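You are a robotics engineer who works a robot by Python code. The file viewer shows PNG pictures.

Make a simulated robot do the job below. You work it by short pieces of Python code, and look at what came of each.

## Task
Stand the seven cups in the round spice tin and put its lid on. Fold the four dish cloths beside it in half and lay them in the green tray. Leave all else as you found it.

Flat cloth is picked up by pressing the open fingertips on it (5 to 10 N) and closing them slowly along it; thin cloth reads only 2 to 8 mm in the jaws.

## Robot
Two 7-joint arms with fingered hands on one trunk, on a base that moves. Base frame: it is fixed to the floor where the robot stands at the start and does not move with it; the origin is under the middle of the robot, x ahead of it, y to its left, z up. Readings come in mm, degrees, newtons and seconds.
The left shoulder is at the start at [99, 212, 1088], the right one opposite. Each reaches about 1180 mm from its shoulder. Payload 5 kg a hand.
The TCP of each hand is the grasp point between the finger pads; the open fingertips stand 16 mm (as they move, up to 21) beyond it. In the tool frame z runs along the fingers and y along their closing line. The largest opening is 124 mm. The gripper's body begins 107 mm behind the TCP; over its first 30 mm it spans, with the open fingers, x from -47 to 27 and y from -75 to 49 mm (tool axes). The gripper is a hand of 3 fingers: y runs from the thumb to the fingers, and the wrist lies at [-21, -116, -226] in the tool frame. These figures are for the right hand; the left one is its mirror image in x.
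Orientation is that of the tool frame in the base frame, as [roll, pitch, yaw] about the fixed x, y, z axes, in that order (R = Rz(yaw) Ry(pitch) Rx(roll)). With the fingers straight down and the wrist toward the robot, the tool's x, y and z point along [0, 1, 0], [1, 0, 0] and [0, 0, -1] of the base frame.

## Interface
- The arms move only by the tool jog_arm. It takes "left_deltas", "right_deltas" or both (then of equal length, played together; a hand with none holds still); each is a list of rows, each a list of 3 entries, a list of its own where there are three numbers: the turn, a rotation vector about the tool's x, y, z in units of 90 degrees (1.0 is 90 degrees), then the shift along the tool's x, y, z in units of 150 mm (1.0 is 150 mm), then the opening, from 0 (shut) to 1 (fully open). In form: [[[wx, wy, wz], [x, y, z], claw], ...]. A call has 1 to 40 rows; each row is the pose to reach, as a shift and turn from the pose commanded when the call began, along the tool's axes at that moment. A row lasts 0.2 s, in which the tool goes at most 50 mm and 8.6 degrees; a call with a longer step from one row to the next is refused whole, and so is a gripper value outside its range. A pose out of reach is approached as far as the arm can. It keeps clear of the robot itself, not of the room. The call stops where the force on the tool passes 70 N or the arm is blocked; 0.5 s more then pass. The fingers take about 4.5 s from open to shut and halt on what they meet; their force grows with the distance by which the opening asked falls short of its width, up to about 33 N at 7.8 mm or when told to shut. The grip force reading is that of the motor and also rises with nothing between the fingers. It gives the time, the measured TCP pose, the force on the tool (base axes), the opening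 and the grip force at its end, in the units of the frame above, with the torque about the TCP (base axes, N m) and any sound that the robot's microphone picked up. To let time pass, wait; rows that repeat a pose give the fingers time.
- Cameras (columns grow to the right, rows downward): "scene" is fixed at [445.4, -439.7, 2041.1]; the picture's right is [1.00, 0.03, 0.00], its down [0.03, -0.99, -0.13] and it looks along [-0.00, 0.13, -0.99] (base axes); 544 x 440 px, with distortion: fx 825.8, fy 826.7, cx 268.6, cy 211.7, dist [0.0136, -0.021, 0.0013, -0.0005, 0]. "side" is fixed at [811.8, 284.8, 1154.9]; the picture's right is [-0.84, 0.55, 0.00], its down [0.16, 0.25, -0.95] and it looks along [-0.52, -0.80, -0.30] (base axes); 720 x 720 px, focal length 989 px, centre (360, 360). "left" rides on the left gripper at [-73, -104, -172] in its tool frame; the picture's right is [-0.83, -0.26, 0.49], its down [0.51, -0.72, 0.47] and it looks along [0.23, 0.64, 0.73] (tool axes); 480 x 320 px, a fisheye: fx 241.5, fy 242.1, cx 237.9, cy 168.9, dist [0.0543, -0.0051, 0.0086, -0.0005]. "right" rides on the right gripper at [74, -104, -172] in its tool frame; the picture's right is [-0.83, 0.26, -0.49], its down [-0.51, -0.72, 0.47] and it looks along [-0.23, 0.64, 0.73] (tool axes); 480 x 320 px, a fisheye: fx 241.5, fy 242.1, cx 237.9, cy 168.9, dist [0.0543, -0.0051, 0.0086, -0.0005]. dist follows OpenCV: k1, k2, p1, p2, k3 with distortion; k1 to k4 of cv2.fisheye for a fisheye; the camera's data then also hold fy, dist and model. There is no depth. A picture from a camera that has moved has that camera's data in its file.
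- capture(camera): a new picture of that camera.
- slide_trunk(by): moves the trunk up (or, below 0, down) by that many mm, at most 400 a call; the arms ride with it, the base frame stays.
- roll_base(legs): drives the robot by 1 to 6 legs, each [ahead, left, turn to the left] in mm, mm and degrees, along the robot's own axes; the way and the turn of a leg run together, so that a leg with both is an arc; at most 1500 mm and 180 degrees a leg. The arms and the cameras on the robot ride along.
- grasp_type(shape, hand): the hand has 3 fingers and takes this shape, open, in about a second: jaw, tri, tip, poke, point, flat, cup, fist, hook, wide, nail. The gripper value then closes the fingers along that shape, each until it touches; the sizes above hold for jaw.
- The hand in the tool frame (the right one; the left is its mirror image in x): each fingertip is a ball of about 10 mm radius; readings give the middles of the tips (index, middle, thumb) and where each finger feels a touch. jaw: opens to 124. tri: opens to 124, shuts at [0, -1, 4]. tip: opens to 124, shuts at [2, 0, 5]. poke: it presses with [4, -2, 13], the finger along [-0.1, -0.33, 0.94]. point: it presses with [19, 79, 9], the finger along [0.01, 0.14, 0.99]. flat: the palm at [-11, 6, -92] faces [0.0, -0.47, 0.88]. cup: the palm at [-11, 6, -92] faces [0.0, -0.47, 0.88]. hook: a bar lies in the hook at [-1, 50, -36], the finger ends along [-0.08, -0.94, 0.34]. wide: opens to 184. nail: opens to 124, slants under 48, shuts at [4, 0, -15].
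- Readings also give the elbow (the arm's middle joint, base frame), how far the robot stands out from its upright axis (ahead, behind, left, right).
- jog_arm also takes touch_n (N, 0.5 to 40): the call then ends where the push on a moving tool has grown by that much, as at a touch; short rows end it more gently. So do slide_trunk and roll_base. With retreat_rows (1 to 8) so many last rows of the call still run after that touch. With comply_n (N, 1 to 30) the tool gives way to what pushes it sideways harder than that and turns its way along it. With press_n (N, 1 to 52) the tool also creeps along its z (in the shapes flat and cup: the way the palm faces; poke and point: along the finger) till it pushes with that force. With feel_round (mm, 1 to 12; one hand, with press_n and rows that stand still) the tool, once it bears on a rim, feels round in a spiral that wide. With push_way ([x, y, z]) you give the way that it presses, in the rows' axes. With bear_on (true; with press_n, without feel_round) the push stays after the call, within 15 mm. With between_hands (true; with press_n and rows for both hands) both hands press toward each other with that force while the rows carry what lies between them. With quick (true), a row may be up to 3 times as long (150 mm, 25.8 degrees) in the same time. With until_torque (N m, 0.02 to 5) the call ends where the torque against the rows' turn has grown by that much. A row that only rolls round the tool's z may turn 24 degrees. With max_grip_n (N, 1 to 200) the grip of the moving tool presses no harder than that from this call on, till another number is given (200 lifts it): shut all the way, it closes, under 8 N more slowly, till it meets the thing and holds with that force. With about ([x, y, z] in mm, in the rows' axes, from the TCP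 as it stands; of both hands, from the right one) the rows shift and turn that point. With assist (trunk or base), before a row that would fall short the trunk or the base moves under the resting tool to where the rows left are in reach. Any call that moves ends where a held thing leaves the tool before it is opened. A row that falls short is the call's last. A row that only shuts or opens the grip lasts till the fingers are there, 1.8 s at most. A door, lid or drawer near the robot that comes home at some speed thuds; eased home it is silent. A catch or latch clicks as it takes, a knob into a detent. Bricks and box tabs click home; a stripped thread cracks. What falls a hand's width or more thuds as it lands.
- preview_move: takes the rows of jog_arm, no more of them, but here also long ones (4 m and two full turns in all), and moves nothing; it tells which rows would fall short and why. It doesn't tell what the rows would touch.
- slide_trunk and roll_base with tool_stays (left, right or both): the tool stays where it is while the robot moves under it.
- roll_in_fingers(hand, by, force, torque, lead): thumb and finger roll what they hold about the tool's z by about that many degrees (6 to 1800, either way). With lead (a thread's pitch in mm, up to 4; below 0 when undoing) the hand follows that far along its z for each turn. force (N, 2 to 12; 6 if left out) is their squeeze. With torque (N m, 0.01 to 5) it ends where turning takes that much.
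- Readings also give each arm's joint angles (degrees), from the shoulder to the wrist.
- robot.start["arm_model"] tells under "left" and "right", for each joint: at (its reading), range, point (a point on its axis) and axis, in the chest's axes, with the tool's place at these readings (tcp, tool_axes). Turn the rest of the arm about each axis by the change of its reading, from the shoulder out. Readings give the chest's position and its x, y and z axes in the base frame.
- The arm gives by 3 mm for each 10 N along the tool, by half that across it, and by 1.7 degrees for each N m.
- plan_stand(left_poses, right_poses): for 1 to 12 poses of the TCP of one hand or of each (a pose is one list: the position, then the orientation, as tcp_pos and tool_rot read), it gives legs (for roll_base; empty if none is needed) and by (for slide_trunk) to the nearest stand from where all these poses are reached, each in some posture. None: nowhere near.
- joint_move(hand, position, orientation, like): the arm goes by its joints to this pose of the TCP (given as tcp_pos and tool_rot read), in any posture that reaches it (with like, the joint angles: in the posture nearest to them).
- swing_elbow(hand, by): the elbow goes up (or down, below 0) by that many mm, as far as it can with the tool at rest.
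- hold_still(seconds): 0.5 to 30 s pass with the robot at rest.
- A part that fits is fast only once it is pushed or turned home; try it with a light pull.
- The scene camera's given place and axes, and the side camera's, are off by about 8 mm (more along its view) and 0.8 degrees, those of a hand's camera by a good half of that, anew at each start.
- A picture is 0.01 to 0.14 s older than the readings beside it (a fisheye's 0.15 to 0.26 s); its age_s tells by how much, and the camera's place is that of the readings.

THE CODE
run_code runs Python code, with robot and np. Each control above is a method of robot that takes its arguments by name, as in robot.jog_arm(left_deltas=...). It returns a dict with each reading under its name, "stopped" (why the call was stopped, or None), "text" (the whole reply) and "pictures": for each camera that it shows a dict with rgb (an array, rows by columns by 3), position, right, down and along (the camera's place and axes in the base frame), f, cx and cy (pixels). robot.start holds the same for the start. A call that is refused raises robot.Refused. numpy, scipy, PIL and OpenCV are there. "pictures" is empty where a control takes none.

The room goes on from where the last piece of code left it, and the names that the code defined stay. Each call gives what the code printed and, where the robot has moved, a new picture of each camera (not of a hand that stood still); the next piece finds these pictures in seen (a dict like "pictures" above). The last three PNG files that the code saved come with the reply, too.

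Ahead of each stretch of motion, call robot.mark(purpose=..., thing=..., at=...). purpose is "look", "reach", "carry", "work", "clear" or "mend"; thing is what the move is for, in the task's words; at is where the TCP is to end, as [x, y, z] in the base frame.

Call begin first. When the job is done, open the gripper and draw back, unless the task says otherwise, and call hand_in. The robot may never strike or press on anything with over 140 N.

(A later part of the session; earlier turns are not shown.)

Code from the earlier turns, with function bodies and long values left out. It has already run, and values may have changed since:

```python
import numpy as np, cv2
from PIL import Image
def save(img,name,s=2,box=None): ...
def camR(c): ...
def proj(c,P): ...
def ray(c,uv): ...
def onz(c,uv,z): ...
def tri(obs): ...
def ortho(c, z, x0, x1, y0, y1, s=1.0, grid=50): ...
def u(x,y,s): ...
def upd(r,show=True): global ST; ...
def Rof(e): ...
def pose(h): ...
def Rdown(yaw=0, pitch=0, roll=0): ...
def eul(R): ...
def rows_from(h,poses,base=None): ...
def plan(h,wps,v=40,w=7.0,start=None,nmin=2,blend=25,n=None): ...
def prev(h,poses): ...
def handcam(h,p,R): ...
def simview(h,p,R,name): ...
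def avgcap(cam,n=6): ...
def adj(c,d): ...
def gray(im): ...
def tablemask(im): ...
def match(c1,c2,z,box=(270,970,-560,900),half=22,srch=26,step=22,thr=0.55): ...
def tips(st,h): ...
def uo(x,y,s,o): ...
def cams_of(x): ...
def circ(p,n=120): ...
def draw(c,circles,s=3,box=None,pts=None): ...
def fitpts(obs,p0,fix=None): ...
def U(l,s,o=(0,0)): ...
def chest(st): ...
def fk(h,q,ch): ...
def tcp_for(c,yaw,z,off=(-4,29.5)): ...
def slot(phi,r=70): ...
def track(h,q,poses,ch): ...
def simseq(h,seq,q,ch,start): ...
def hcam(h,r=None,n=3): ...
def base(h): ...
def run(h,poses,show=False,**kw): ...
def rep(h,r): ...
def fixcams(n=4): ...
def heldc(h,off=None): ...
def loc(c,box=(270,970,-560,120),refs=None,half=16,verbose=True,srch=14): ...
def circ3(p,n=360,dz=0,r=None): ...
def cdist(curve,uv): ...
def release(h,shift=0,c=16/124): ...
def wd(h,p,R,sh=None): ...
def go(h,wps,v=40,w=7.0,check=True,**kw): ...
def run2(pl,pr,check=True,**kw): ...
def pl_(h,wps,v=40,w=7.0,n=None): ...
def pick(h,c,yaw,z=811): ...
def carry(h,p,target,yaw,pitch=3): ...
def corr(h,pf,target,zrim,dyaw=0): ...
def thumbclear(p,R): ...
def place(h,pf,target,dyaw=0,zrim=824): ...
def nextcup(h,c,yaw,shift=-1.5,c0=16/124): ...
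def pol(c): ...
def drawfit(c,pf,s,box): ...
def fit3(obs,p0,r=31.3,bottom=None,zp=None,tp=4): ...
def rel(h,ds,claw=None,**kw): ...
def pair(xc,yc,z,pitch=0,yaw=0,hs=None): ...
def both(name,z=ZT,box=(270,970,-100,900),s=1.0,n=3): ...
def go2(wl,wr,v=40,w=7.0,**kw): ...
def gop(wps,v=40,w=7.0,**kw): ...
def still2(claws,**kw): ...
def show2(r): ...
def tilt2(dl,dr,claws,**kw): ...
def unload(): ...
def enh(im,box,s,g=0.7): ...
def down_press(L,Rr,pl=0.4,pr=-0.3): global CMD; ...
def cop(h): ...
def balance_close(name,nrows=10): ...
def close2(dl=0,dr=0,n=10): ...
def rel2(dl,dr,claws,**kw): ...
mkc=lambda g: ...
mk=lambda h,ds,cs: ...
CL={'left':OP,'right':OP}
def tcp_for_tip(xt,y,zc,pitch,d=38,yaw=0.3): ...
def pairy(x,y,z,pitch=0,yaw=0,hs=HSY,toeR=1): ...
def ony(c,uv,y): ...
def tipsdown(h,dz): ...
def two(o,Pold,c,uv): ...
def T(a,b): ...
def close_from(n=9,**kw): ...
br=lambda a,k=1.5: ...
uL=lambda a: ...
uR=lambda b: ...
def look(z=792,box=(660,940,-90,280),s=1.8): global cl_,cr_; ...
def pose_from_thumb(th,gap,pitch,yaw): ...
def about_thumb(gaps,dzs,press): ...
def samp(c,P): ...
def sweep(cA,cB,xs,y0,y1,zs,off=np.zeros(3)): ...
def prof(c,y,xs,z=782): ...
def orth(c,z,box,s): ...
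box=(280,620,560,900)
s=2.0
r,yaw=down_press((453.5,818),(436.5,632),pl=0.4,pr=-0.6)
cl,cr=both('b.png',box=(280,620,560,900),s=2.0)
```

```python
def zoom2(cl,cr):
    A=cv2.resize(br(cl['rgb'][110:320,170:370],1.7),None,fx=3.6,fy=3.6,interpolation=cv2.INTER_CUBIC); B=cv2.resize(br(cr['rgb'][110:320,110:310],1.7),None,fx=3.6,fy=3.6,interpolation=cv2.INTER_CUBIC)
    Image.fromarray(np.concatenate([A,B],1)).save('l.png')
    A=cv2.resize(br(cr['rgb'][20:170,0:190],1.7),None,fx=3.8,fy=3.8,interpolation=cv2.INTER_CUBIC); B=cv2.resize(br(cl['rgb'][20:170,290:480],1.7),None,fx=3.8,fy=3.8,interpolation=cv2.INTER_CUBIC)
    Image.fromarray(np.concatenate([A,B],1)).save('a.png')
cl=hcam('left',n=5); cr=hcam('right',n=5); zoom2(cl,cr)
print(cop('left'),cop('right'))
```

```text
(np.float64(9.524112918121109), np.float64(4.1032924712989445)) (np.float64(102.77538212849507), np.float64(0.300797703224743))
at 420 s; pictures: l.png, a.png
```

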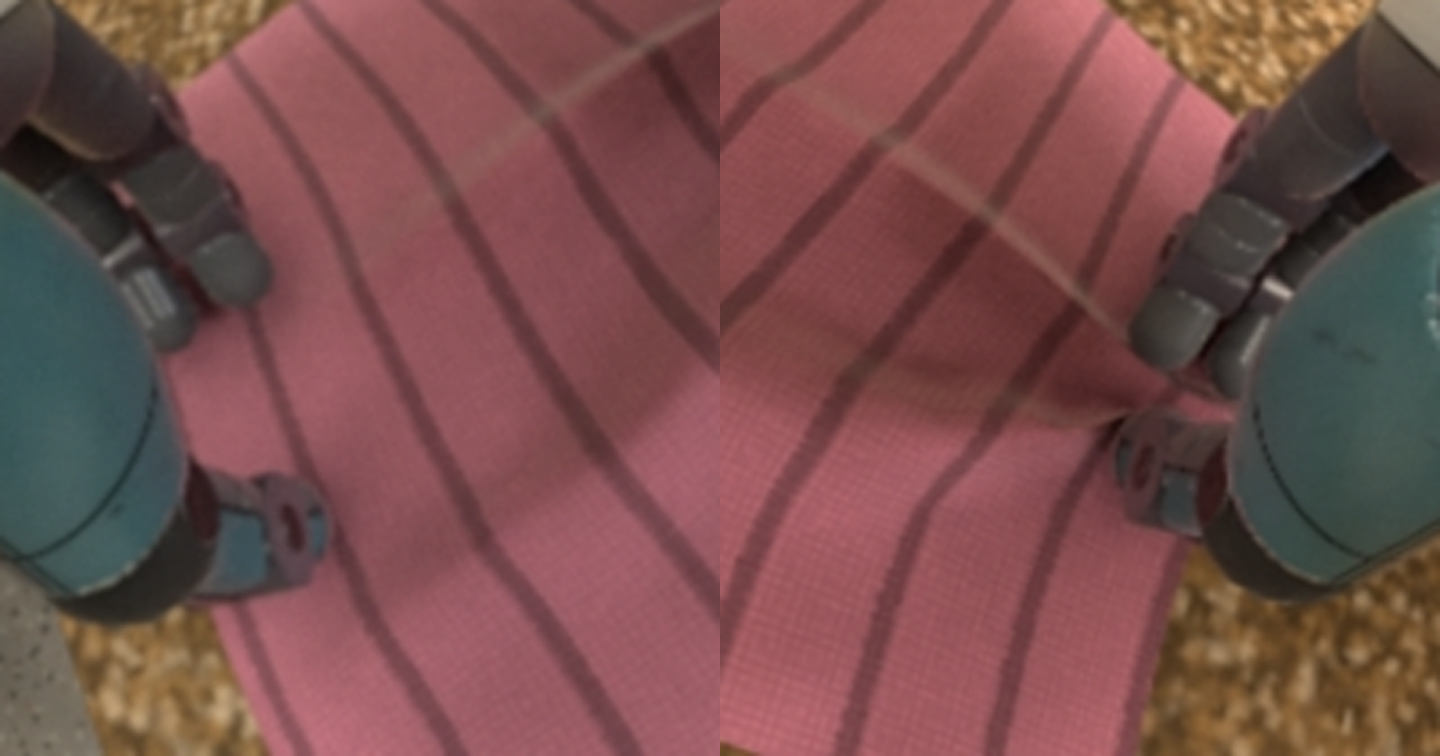

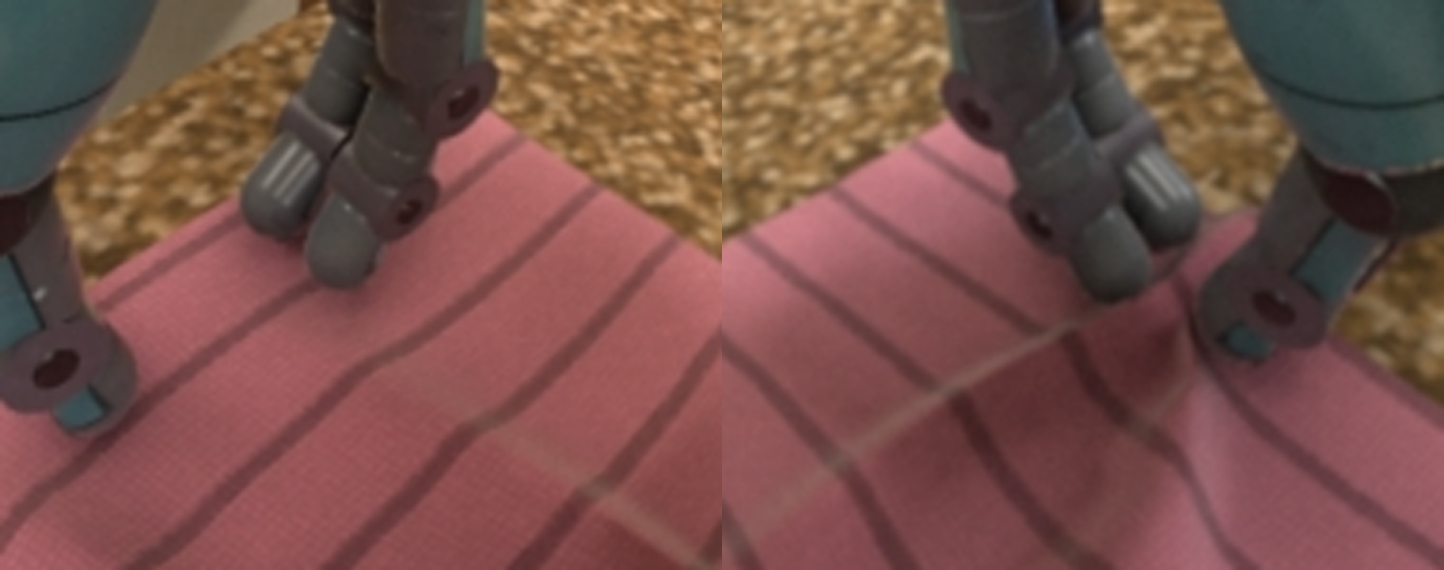

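```python
r=close_from(8,press_n=6,max_grip_n=20)
cl,cr=both('b.png',box=(280,620,560,900),s=2.0); zoom2(cl,cr)
```

```text
t 420.9 stop stopped in row 3 (left hand): the held thing left the tool; the commanded pose is now the measured one
  left tcp_pos [455.1, 817.7, 796.9] tool_rot [179.5, 0.0, 81.2] contact_force [0.3, -0.5, 1.2] torque [0.05, 0.01, 0.04] finger_gap 21.1 grasp_force 20.1 fingertips [[-8.5, 17.5, 3.9], [15.2, 22.0, 3.7], [0.7, -15.6, 2.1]] touch None
  right tcp_pos [437.2, 632.1, 800.0] tool_rot [-179.6, 0.1, 88.9] contact_force [-0.6, 0.7, 0.2] torque [-0.05, -0.08, -0.04] finger_gap 18.0 grasp_force 17.2 fingertips [[9.5, 11.9, 3.2], [-14.8, 14.9, 3.0], [1.3, -7.3, -0.4]] touch None
    stopped in row 3 (left hand) : the held thing left the tool; the commanded pose is now the measured one
at 422 s; pictures: scene, right, left, side, b.png, l.png, a.png
```

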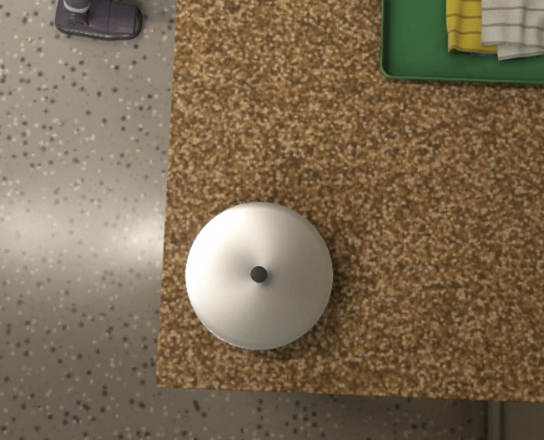

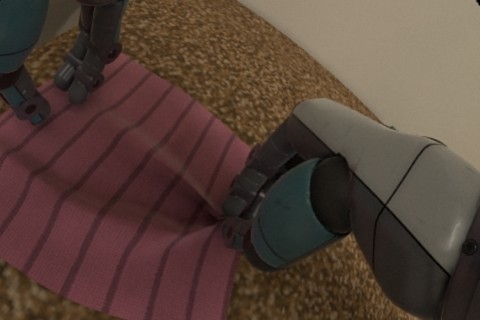

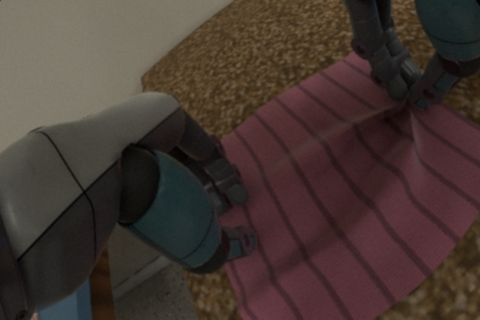

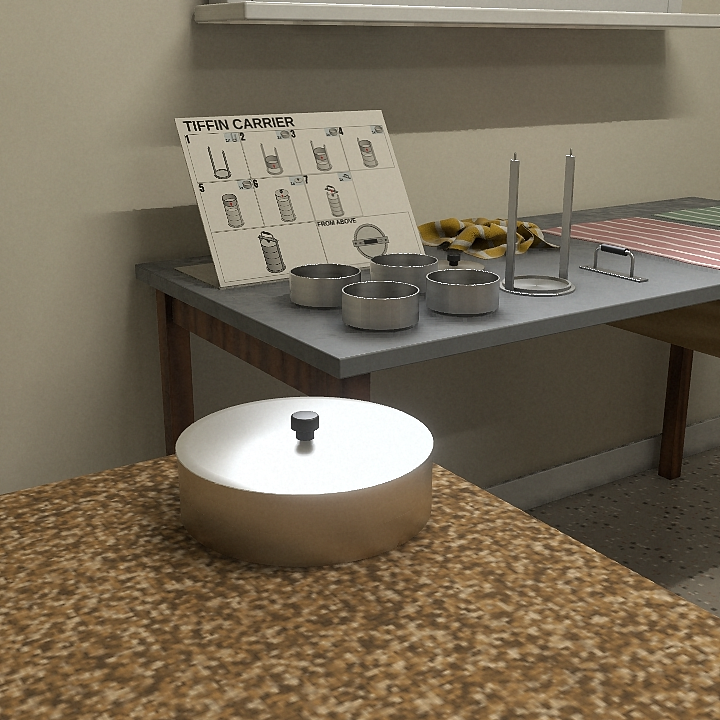

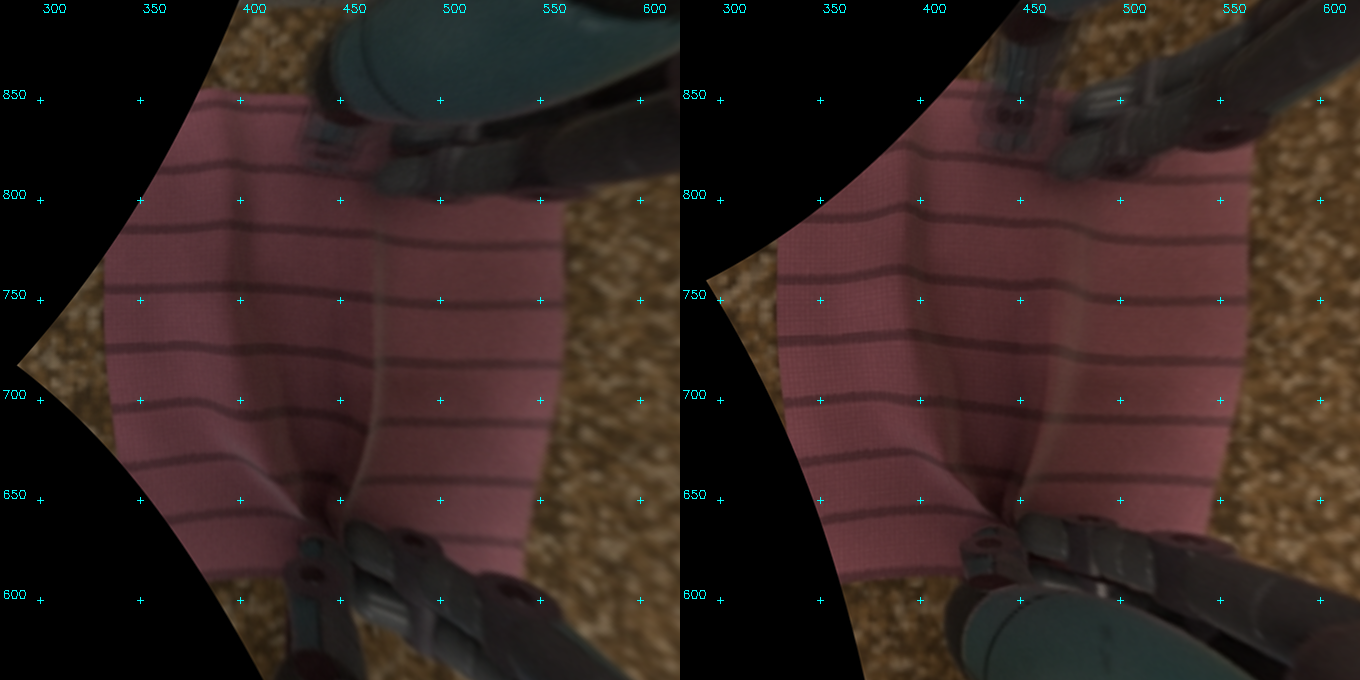

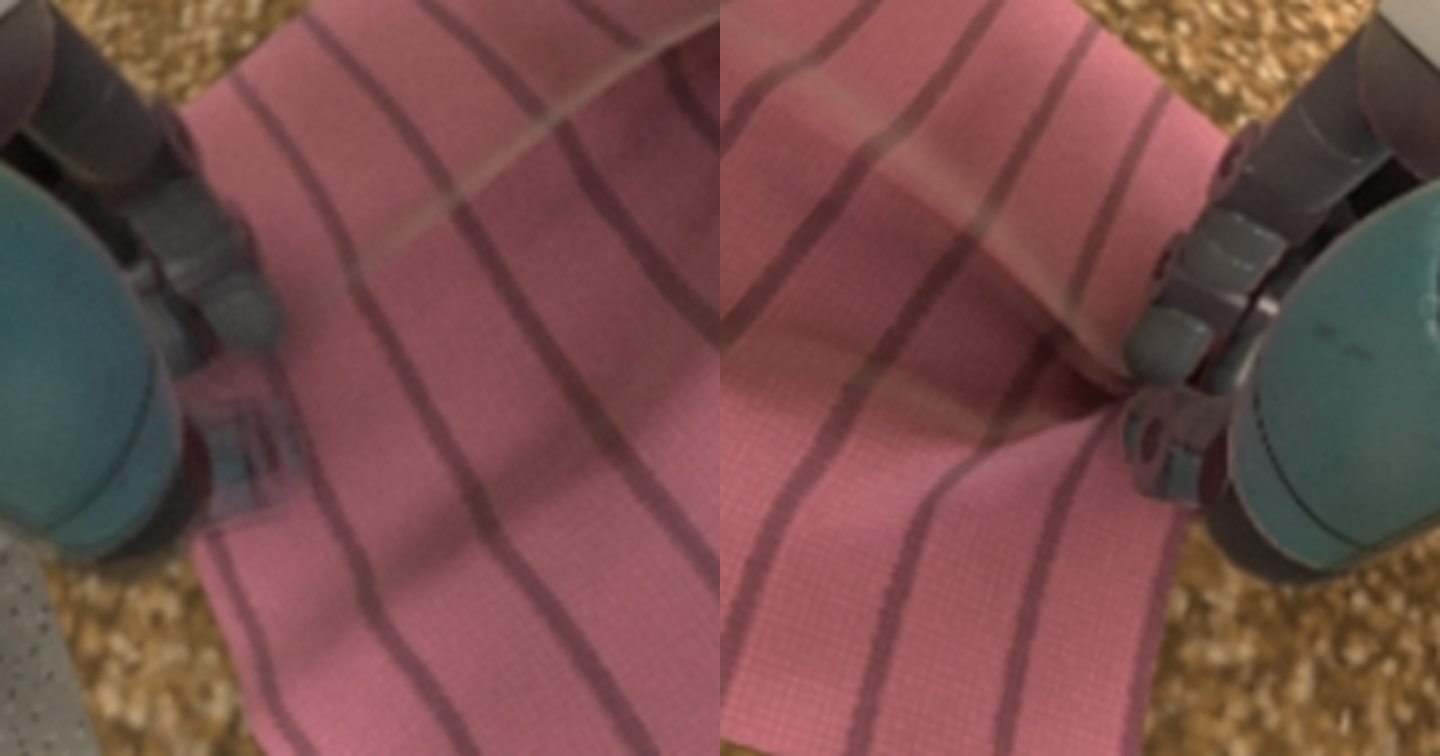

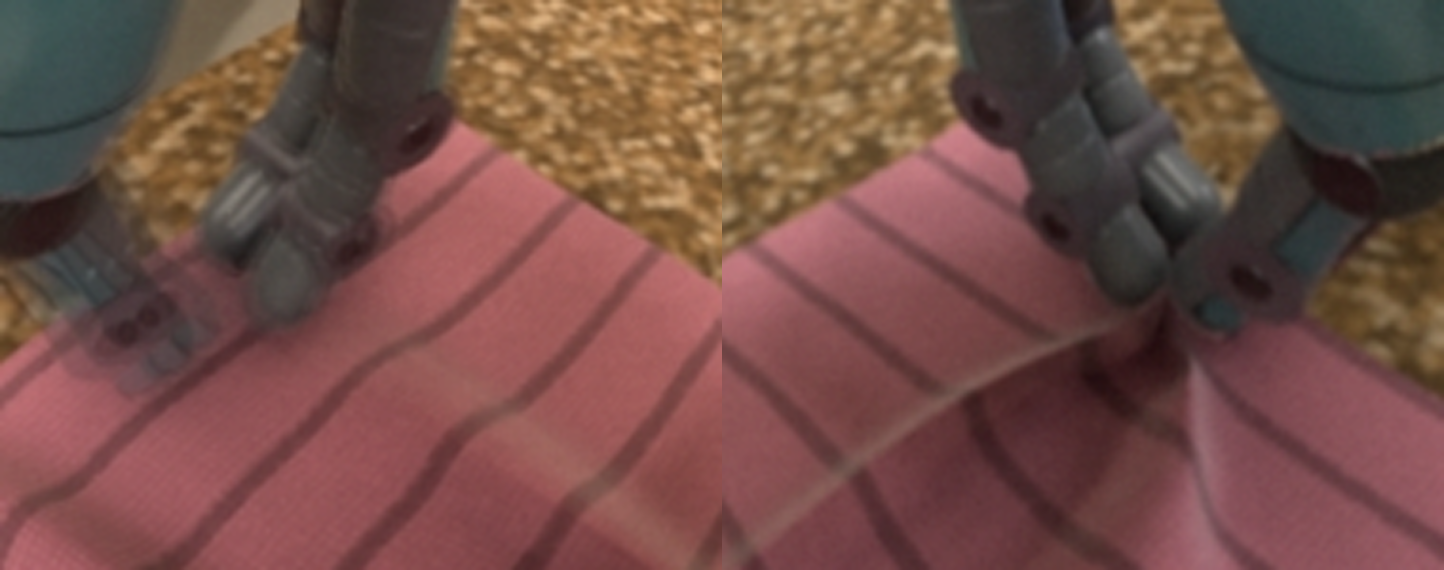

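```python
r=robot.capture(camera='left'); print({k:v for k,v in r.items() if k not in('pictures','text')})
cl,cr=both('b.png',box=(280,620,560,900),s=2.0); zoom2(cl,cr)
```

```text
{'stopped': None, 'taken': ''}
at 422 s; pictures: b.png, l.png, a.png
```

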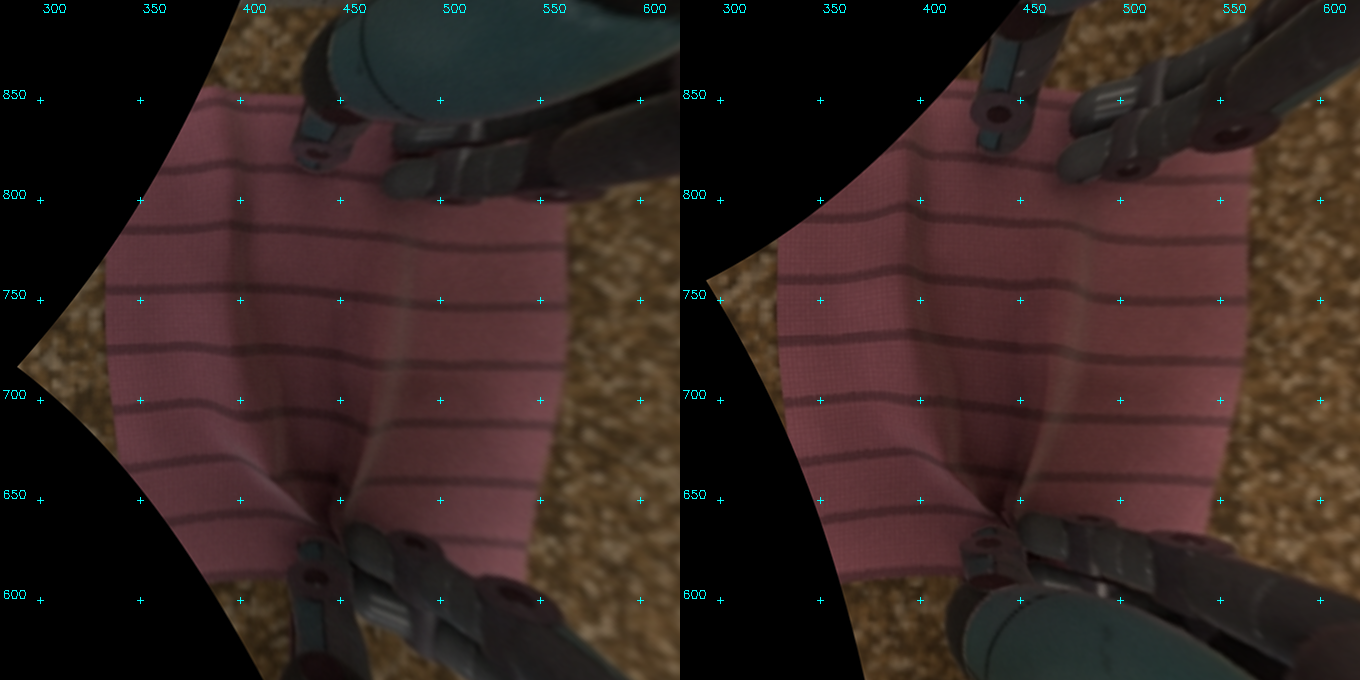

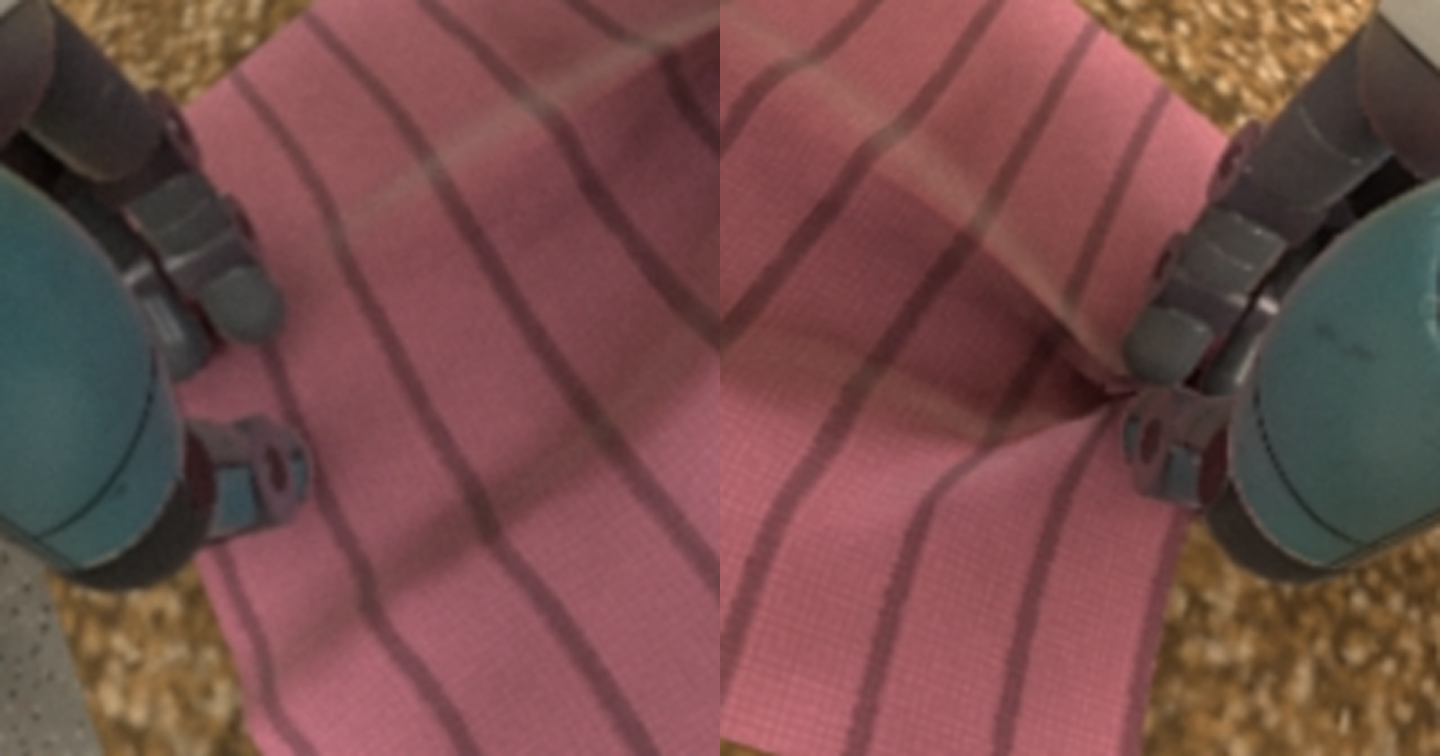

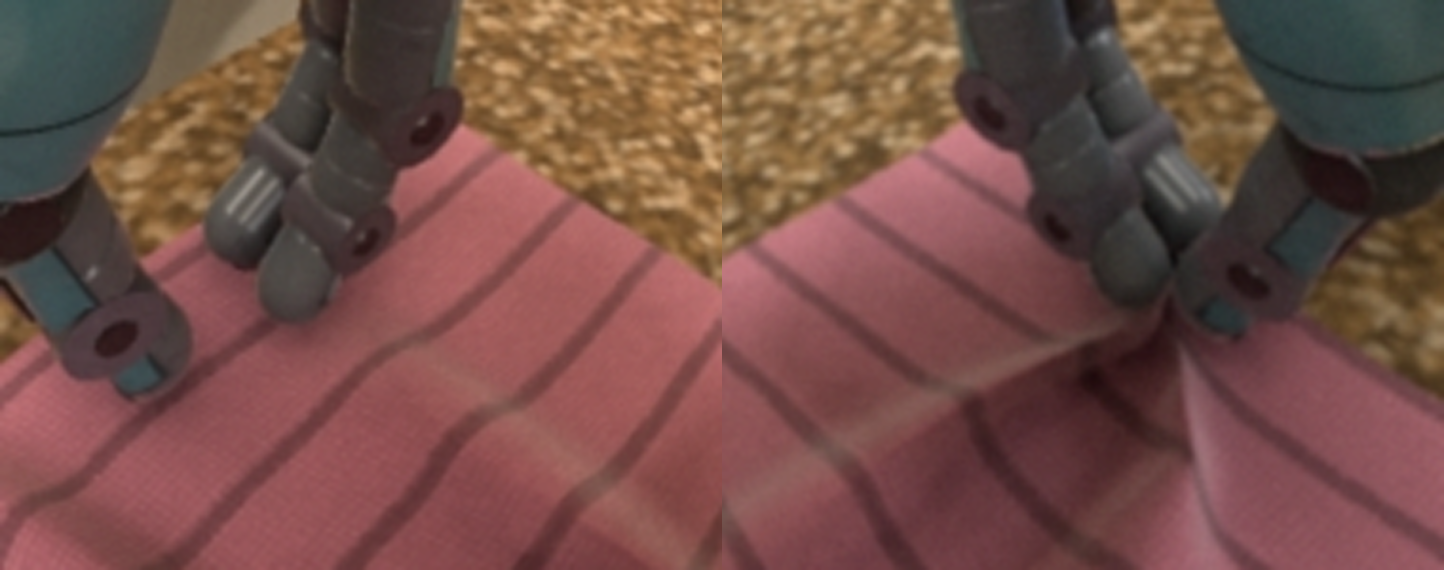

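```python
CMD={'left':None,'right':None}
pL,RL=pose('left'); pR,RR=pose('right')
robot.mark(purpose='mend',thing='pink dish cloth',at=[445,818,830])
CL['left']=24/124; CL['right']=12/124
pl=[(pL+[0,0,z],RL,c/124) for z,c in zip([4,9,15,21,27,32,36,38,39,40],[24,26,30,35,40,45,50,55,60,62])]
pr=[(pR+[0,0,z],RR,c/124) for z,c in zip([0,0,0,1,5,11,18,26,33,38],[8,3,0,0,0,0,0,0,0,0])]
r=run2(pl,pr,max_grip_n=20)
cl,cr=both('b.png',box=(280,620,560,900),s=2.0); zoom2(cl,cr)
```

```text
left t 424.1 stop None pos [455.0, 817.9, 835.3] rot [179.6, 0.0, 81.2] F [0.0, 0.0, -0.1] gap 58.6 grip 0.1 tips [[-8.8, 40.0, 4.6], [16.6, 39.8, 5.4], [0.0, -41.7, 2.8]] elbow [48.1, 1080.1, 1305.0]
right pos [437.2, 632.3, 838.0] rot [-179.6, 0.1, 89.0] F [-0.3, 0.3, -0.2] gap 6.5 grip 20.0 tips [[9.3, 10.7, 3.8], [-14.5, 9.2, 3.0], [0.6, -9.7, 2.5]] elbow [282.9, 190.9, 937.0]
at 424 s; pictures: scene, right, left, side, b.png, l.png, a.png
```

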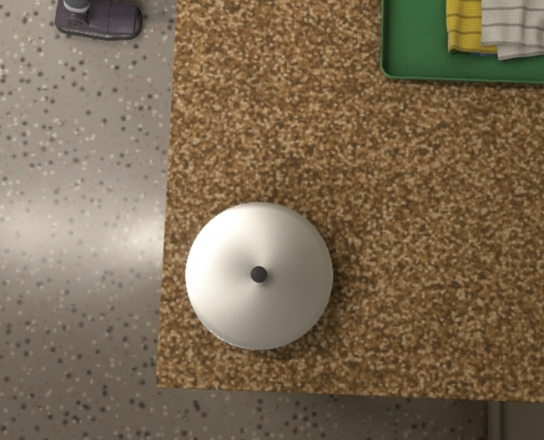

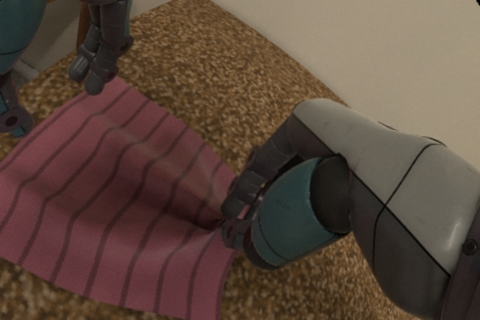

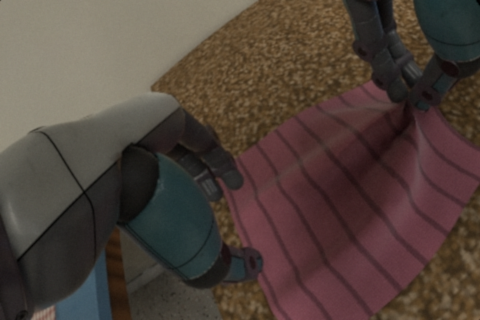

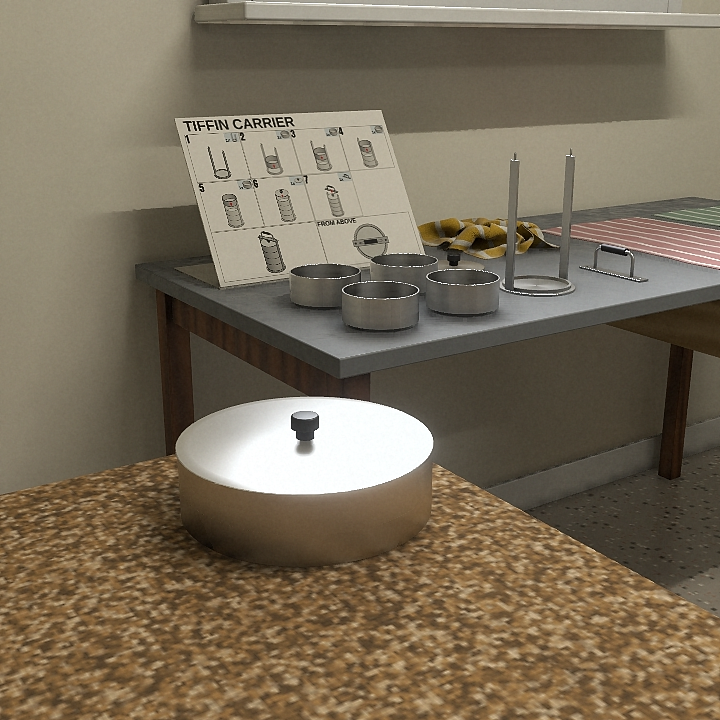

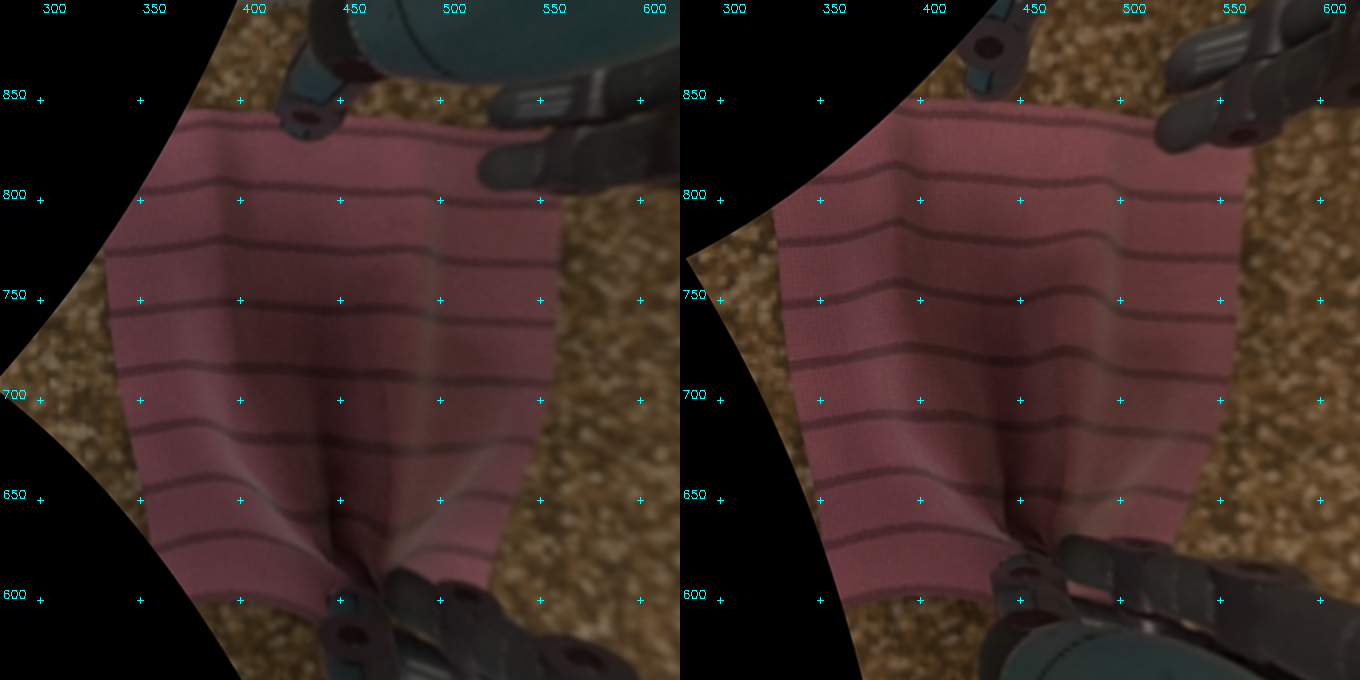

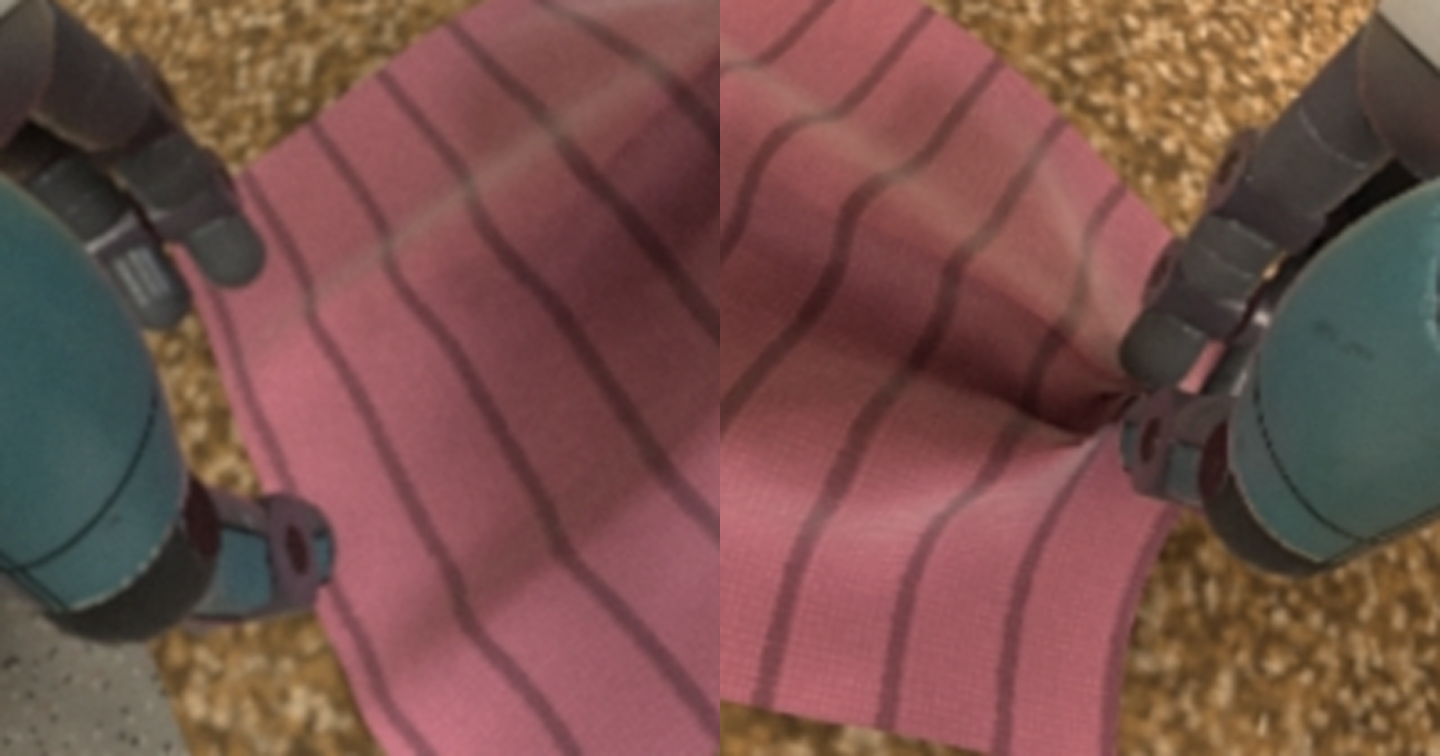

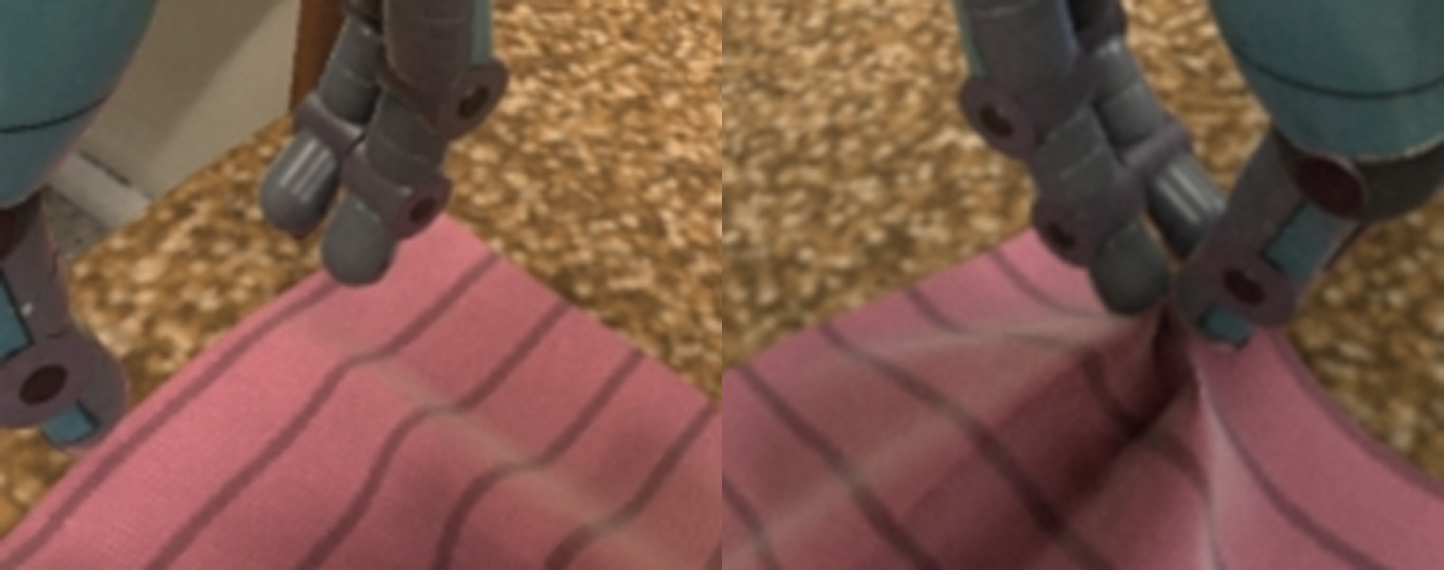

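```python
robot.mark(purpose='mend',thing='pink dish cloth',at=[440,812,800])
YL=-8
u=np.array([np.cos(np.radians(YL)),np.sin(np.radians(YL)),0])
Fp=np.array([478,806.,0])
def lp(gap,z,pitch): return (Fp-u*(gap/2+10)+[0,0,z],Rdown(YL,pitch),gap/124)
ps=plan('left',[(lp(94,812,-1.2)[0],lp(94,812,-1.2)[1],94/124,8),(*lp(94,800.3,-1.2)[:2],94/124,6)],40,7,start=(*base('left'),CL['left']))
print(len(ps)); r=run('left',ps+[ps[-1]])
print(cop('left'))
cl,cr=both('b.png',box=(280,620,560,900),s=2.0); zoom2(cl,cr)
```

```text
10
left t 426.4 stop None pos [421.0, 814.8, 799.4] rot [-178.9, -0.2, 81.7] F [0.0, 0.2, 0.8] gap 94.5 grip 0.1 tips [[-8.2, 57.7, 5.5], [15.7, 56.8, 5.0], [0.3, -58.3, 3.5]] elbow [49.0, 1079.9, 1298.9]
(np.float64(13.188976417629085), np.float64(0.7986027521411587))
at 426 s; pictures: scene, left, side, b.png, l.png, a.png
```

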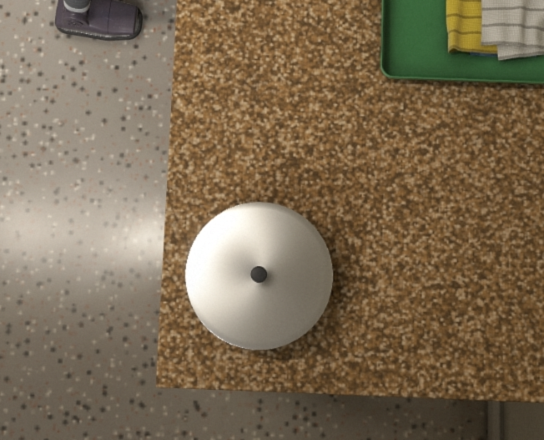

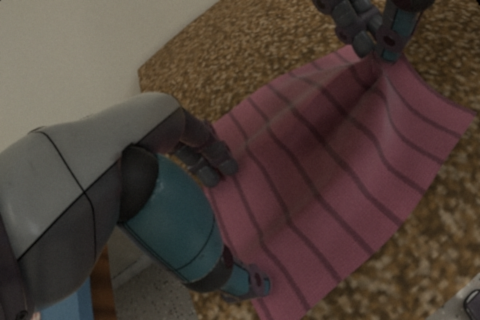

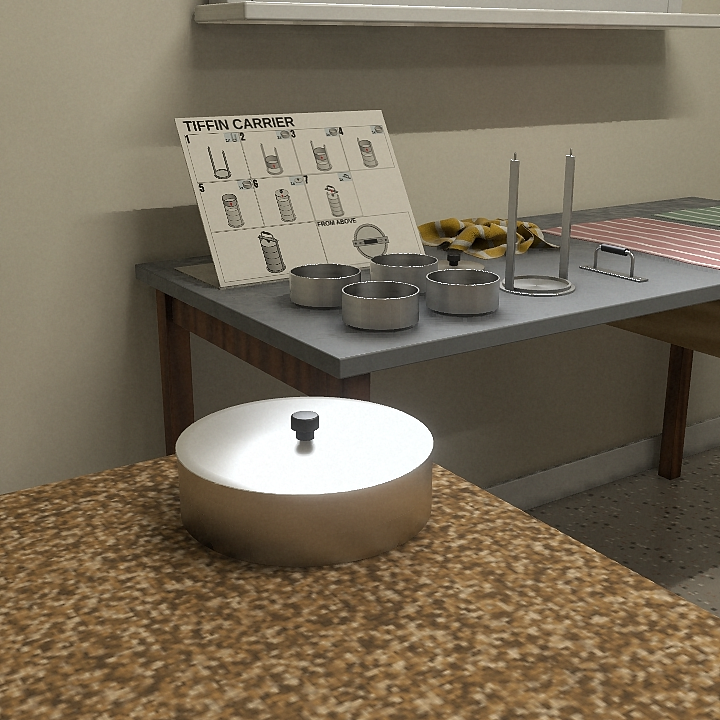

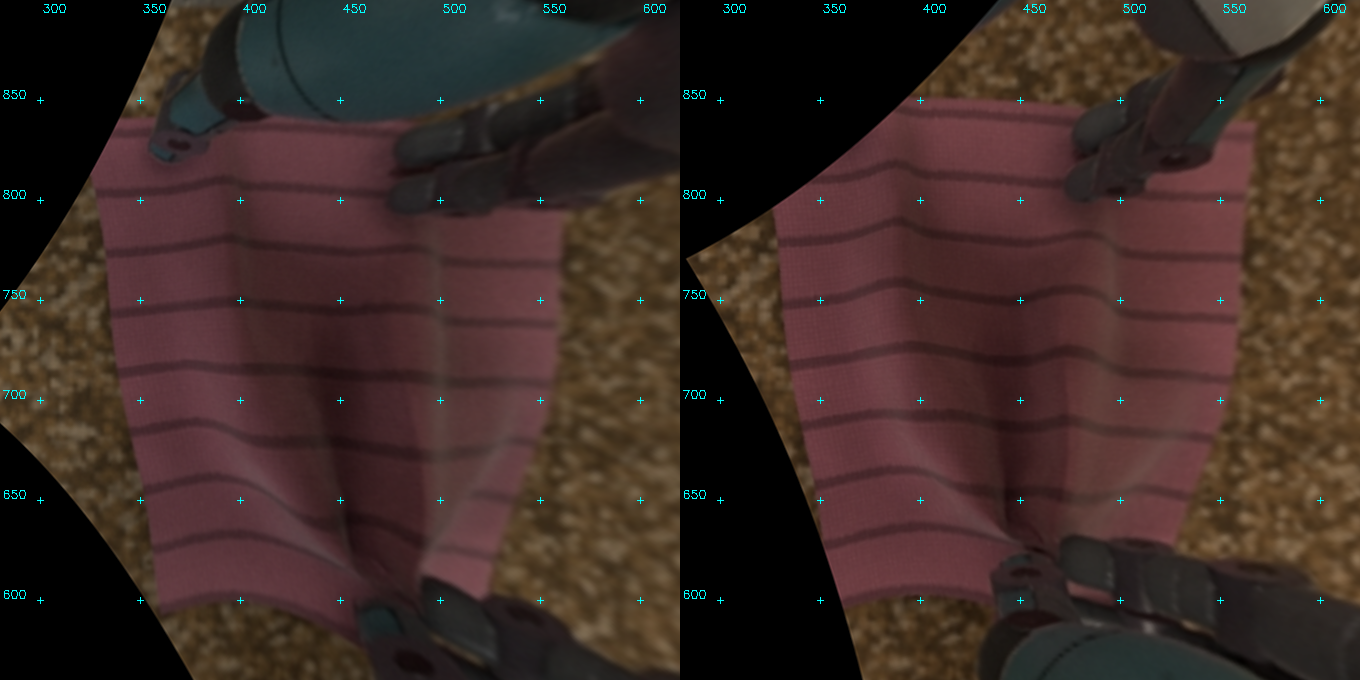

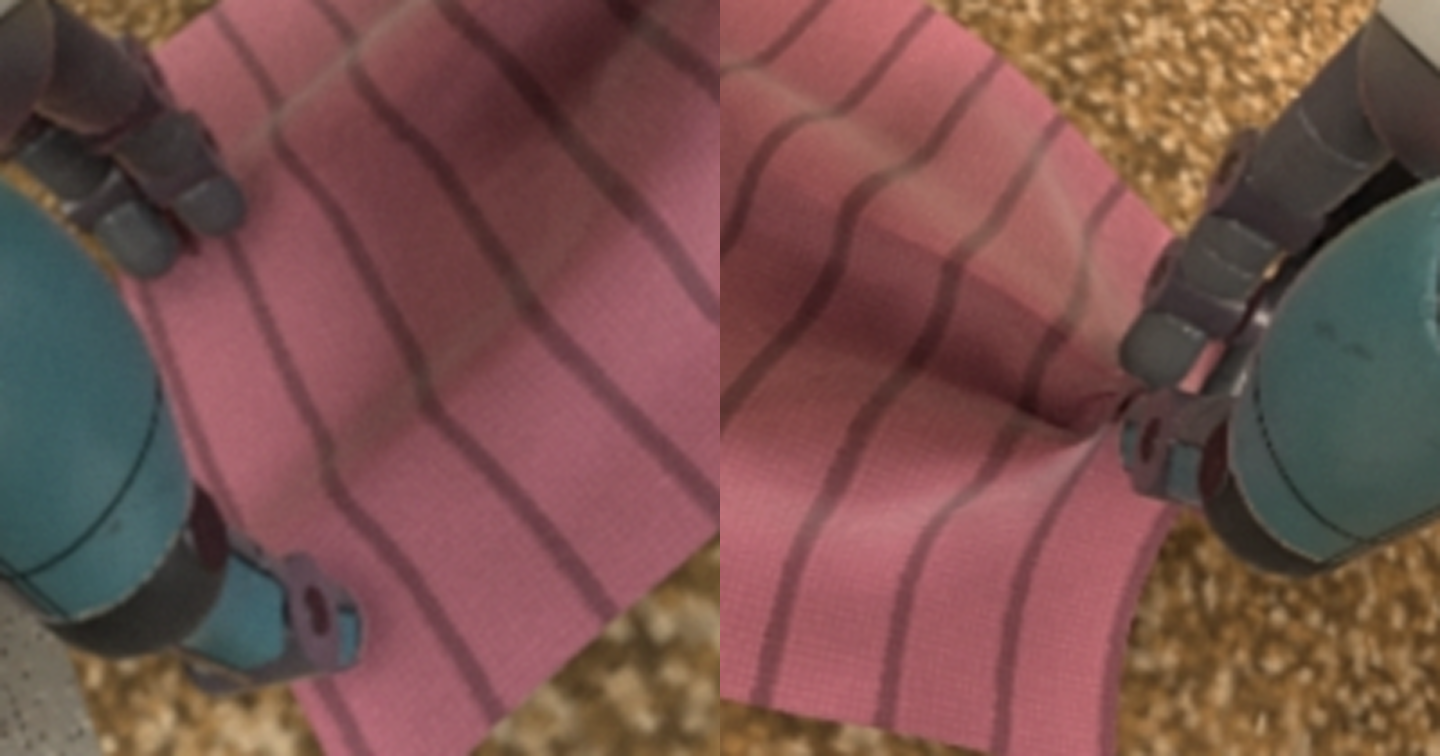

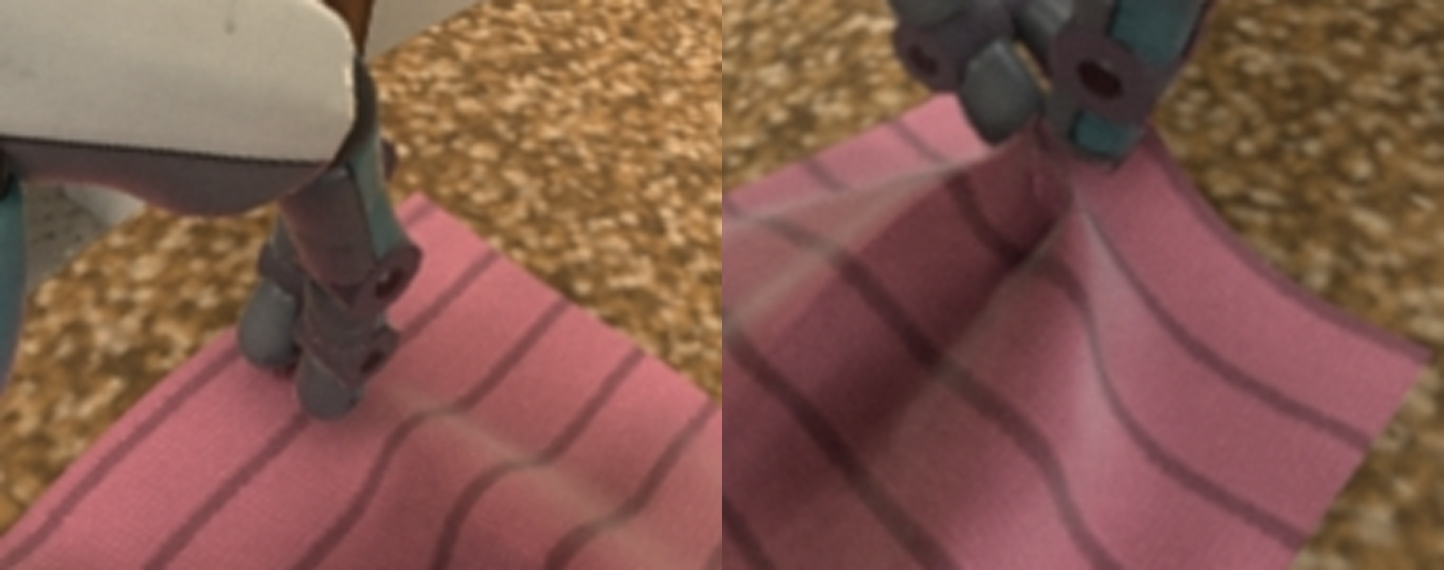

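```python
ps=[lp(g,799.6,-1.2-0.4*(94-g)/34) for g in np.linspace(94,60,10)[1:]]
r=run('left',ps)
print(cop('left'))
cl,cr=both('b.png',box=(280,620,560,900),s=2.0); zoom2(cl,cr)
```

```text
left t 428.7 stop None pos [438.4, 812.5, 799.3] rot [-178.6, -0.2, 81.7] F [0.1, 0.1, 0.5] gap 57.4 grip 0.0 tips [[-7.6, 38.5, 5.4], [16.0, 39.9, 5.3], [0.0, -40.8, 4.2]] elbow [62.0, 1078.0, 1292.9]
(np.float64(-58.619365941232466), np.float64(0.5015169524959046))
at 429 s; pictures: scene, left, side, b.png, l.png, a.png
```

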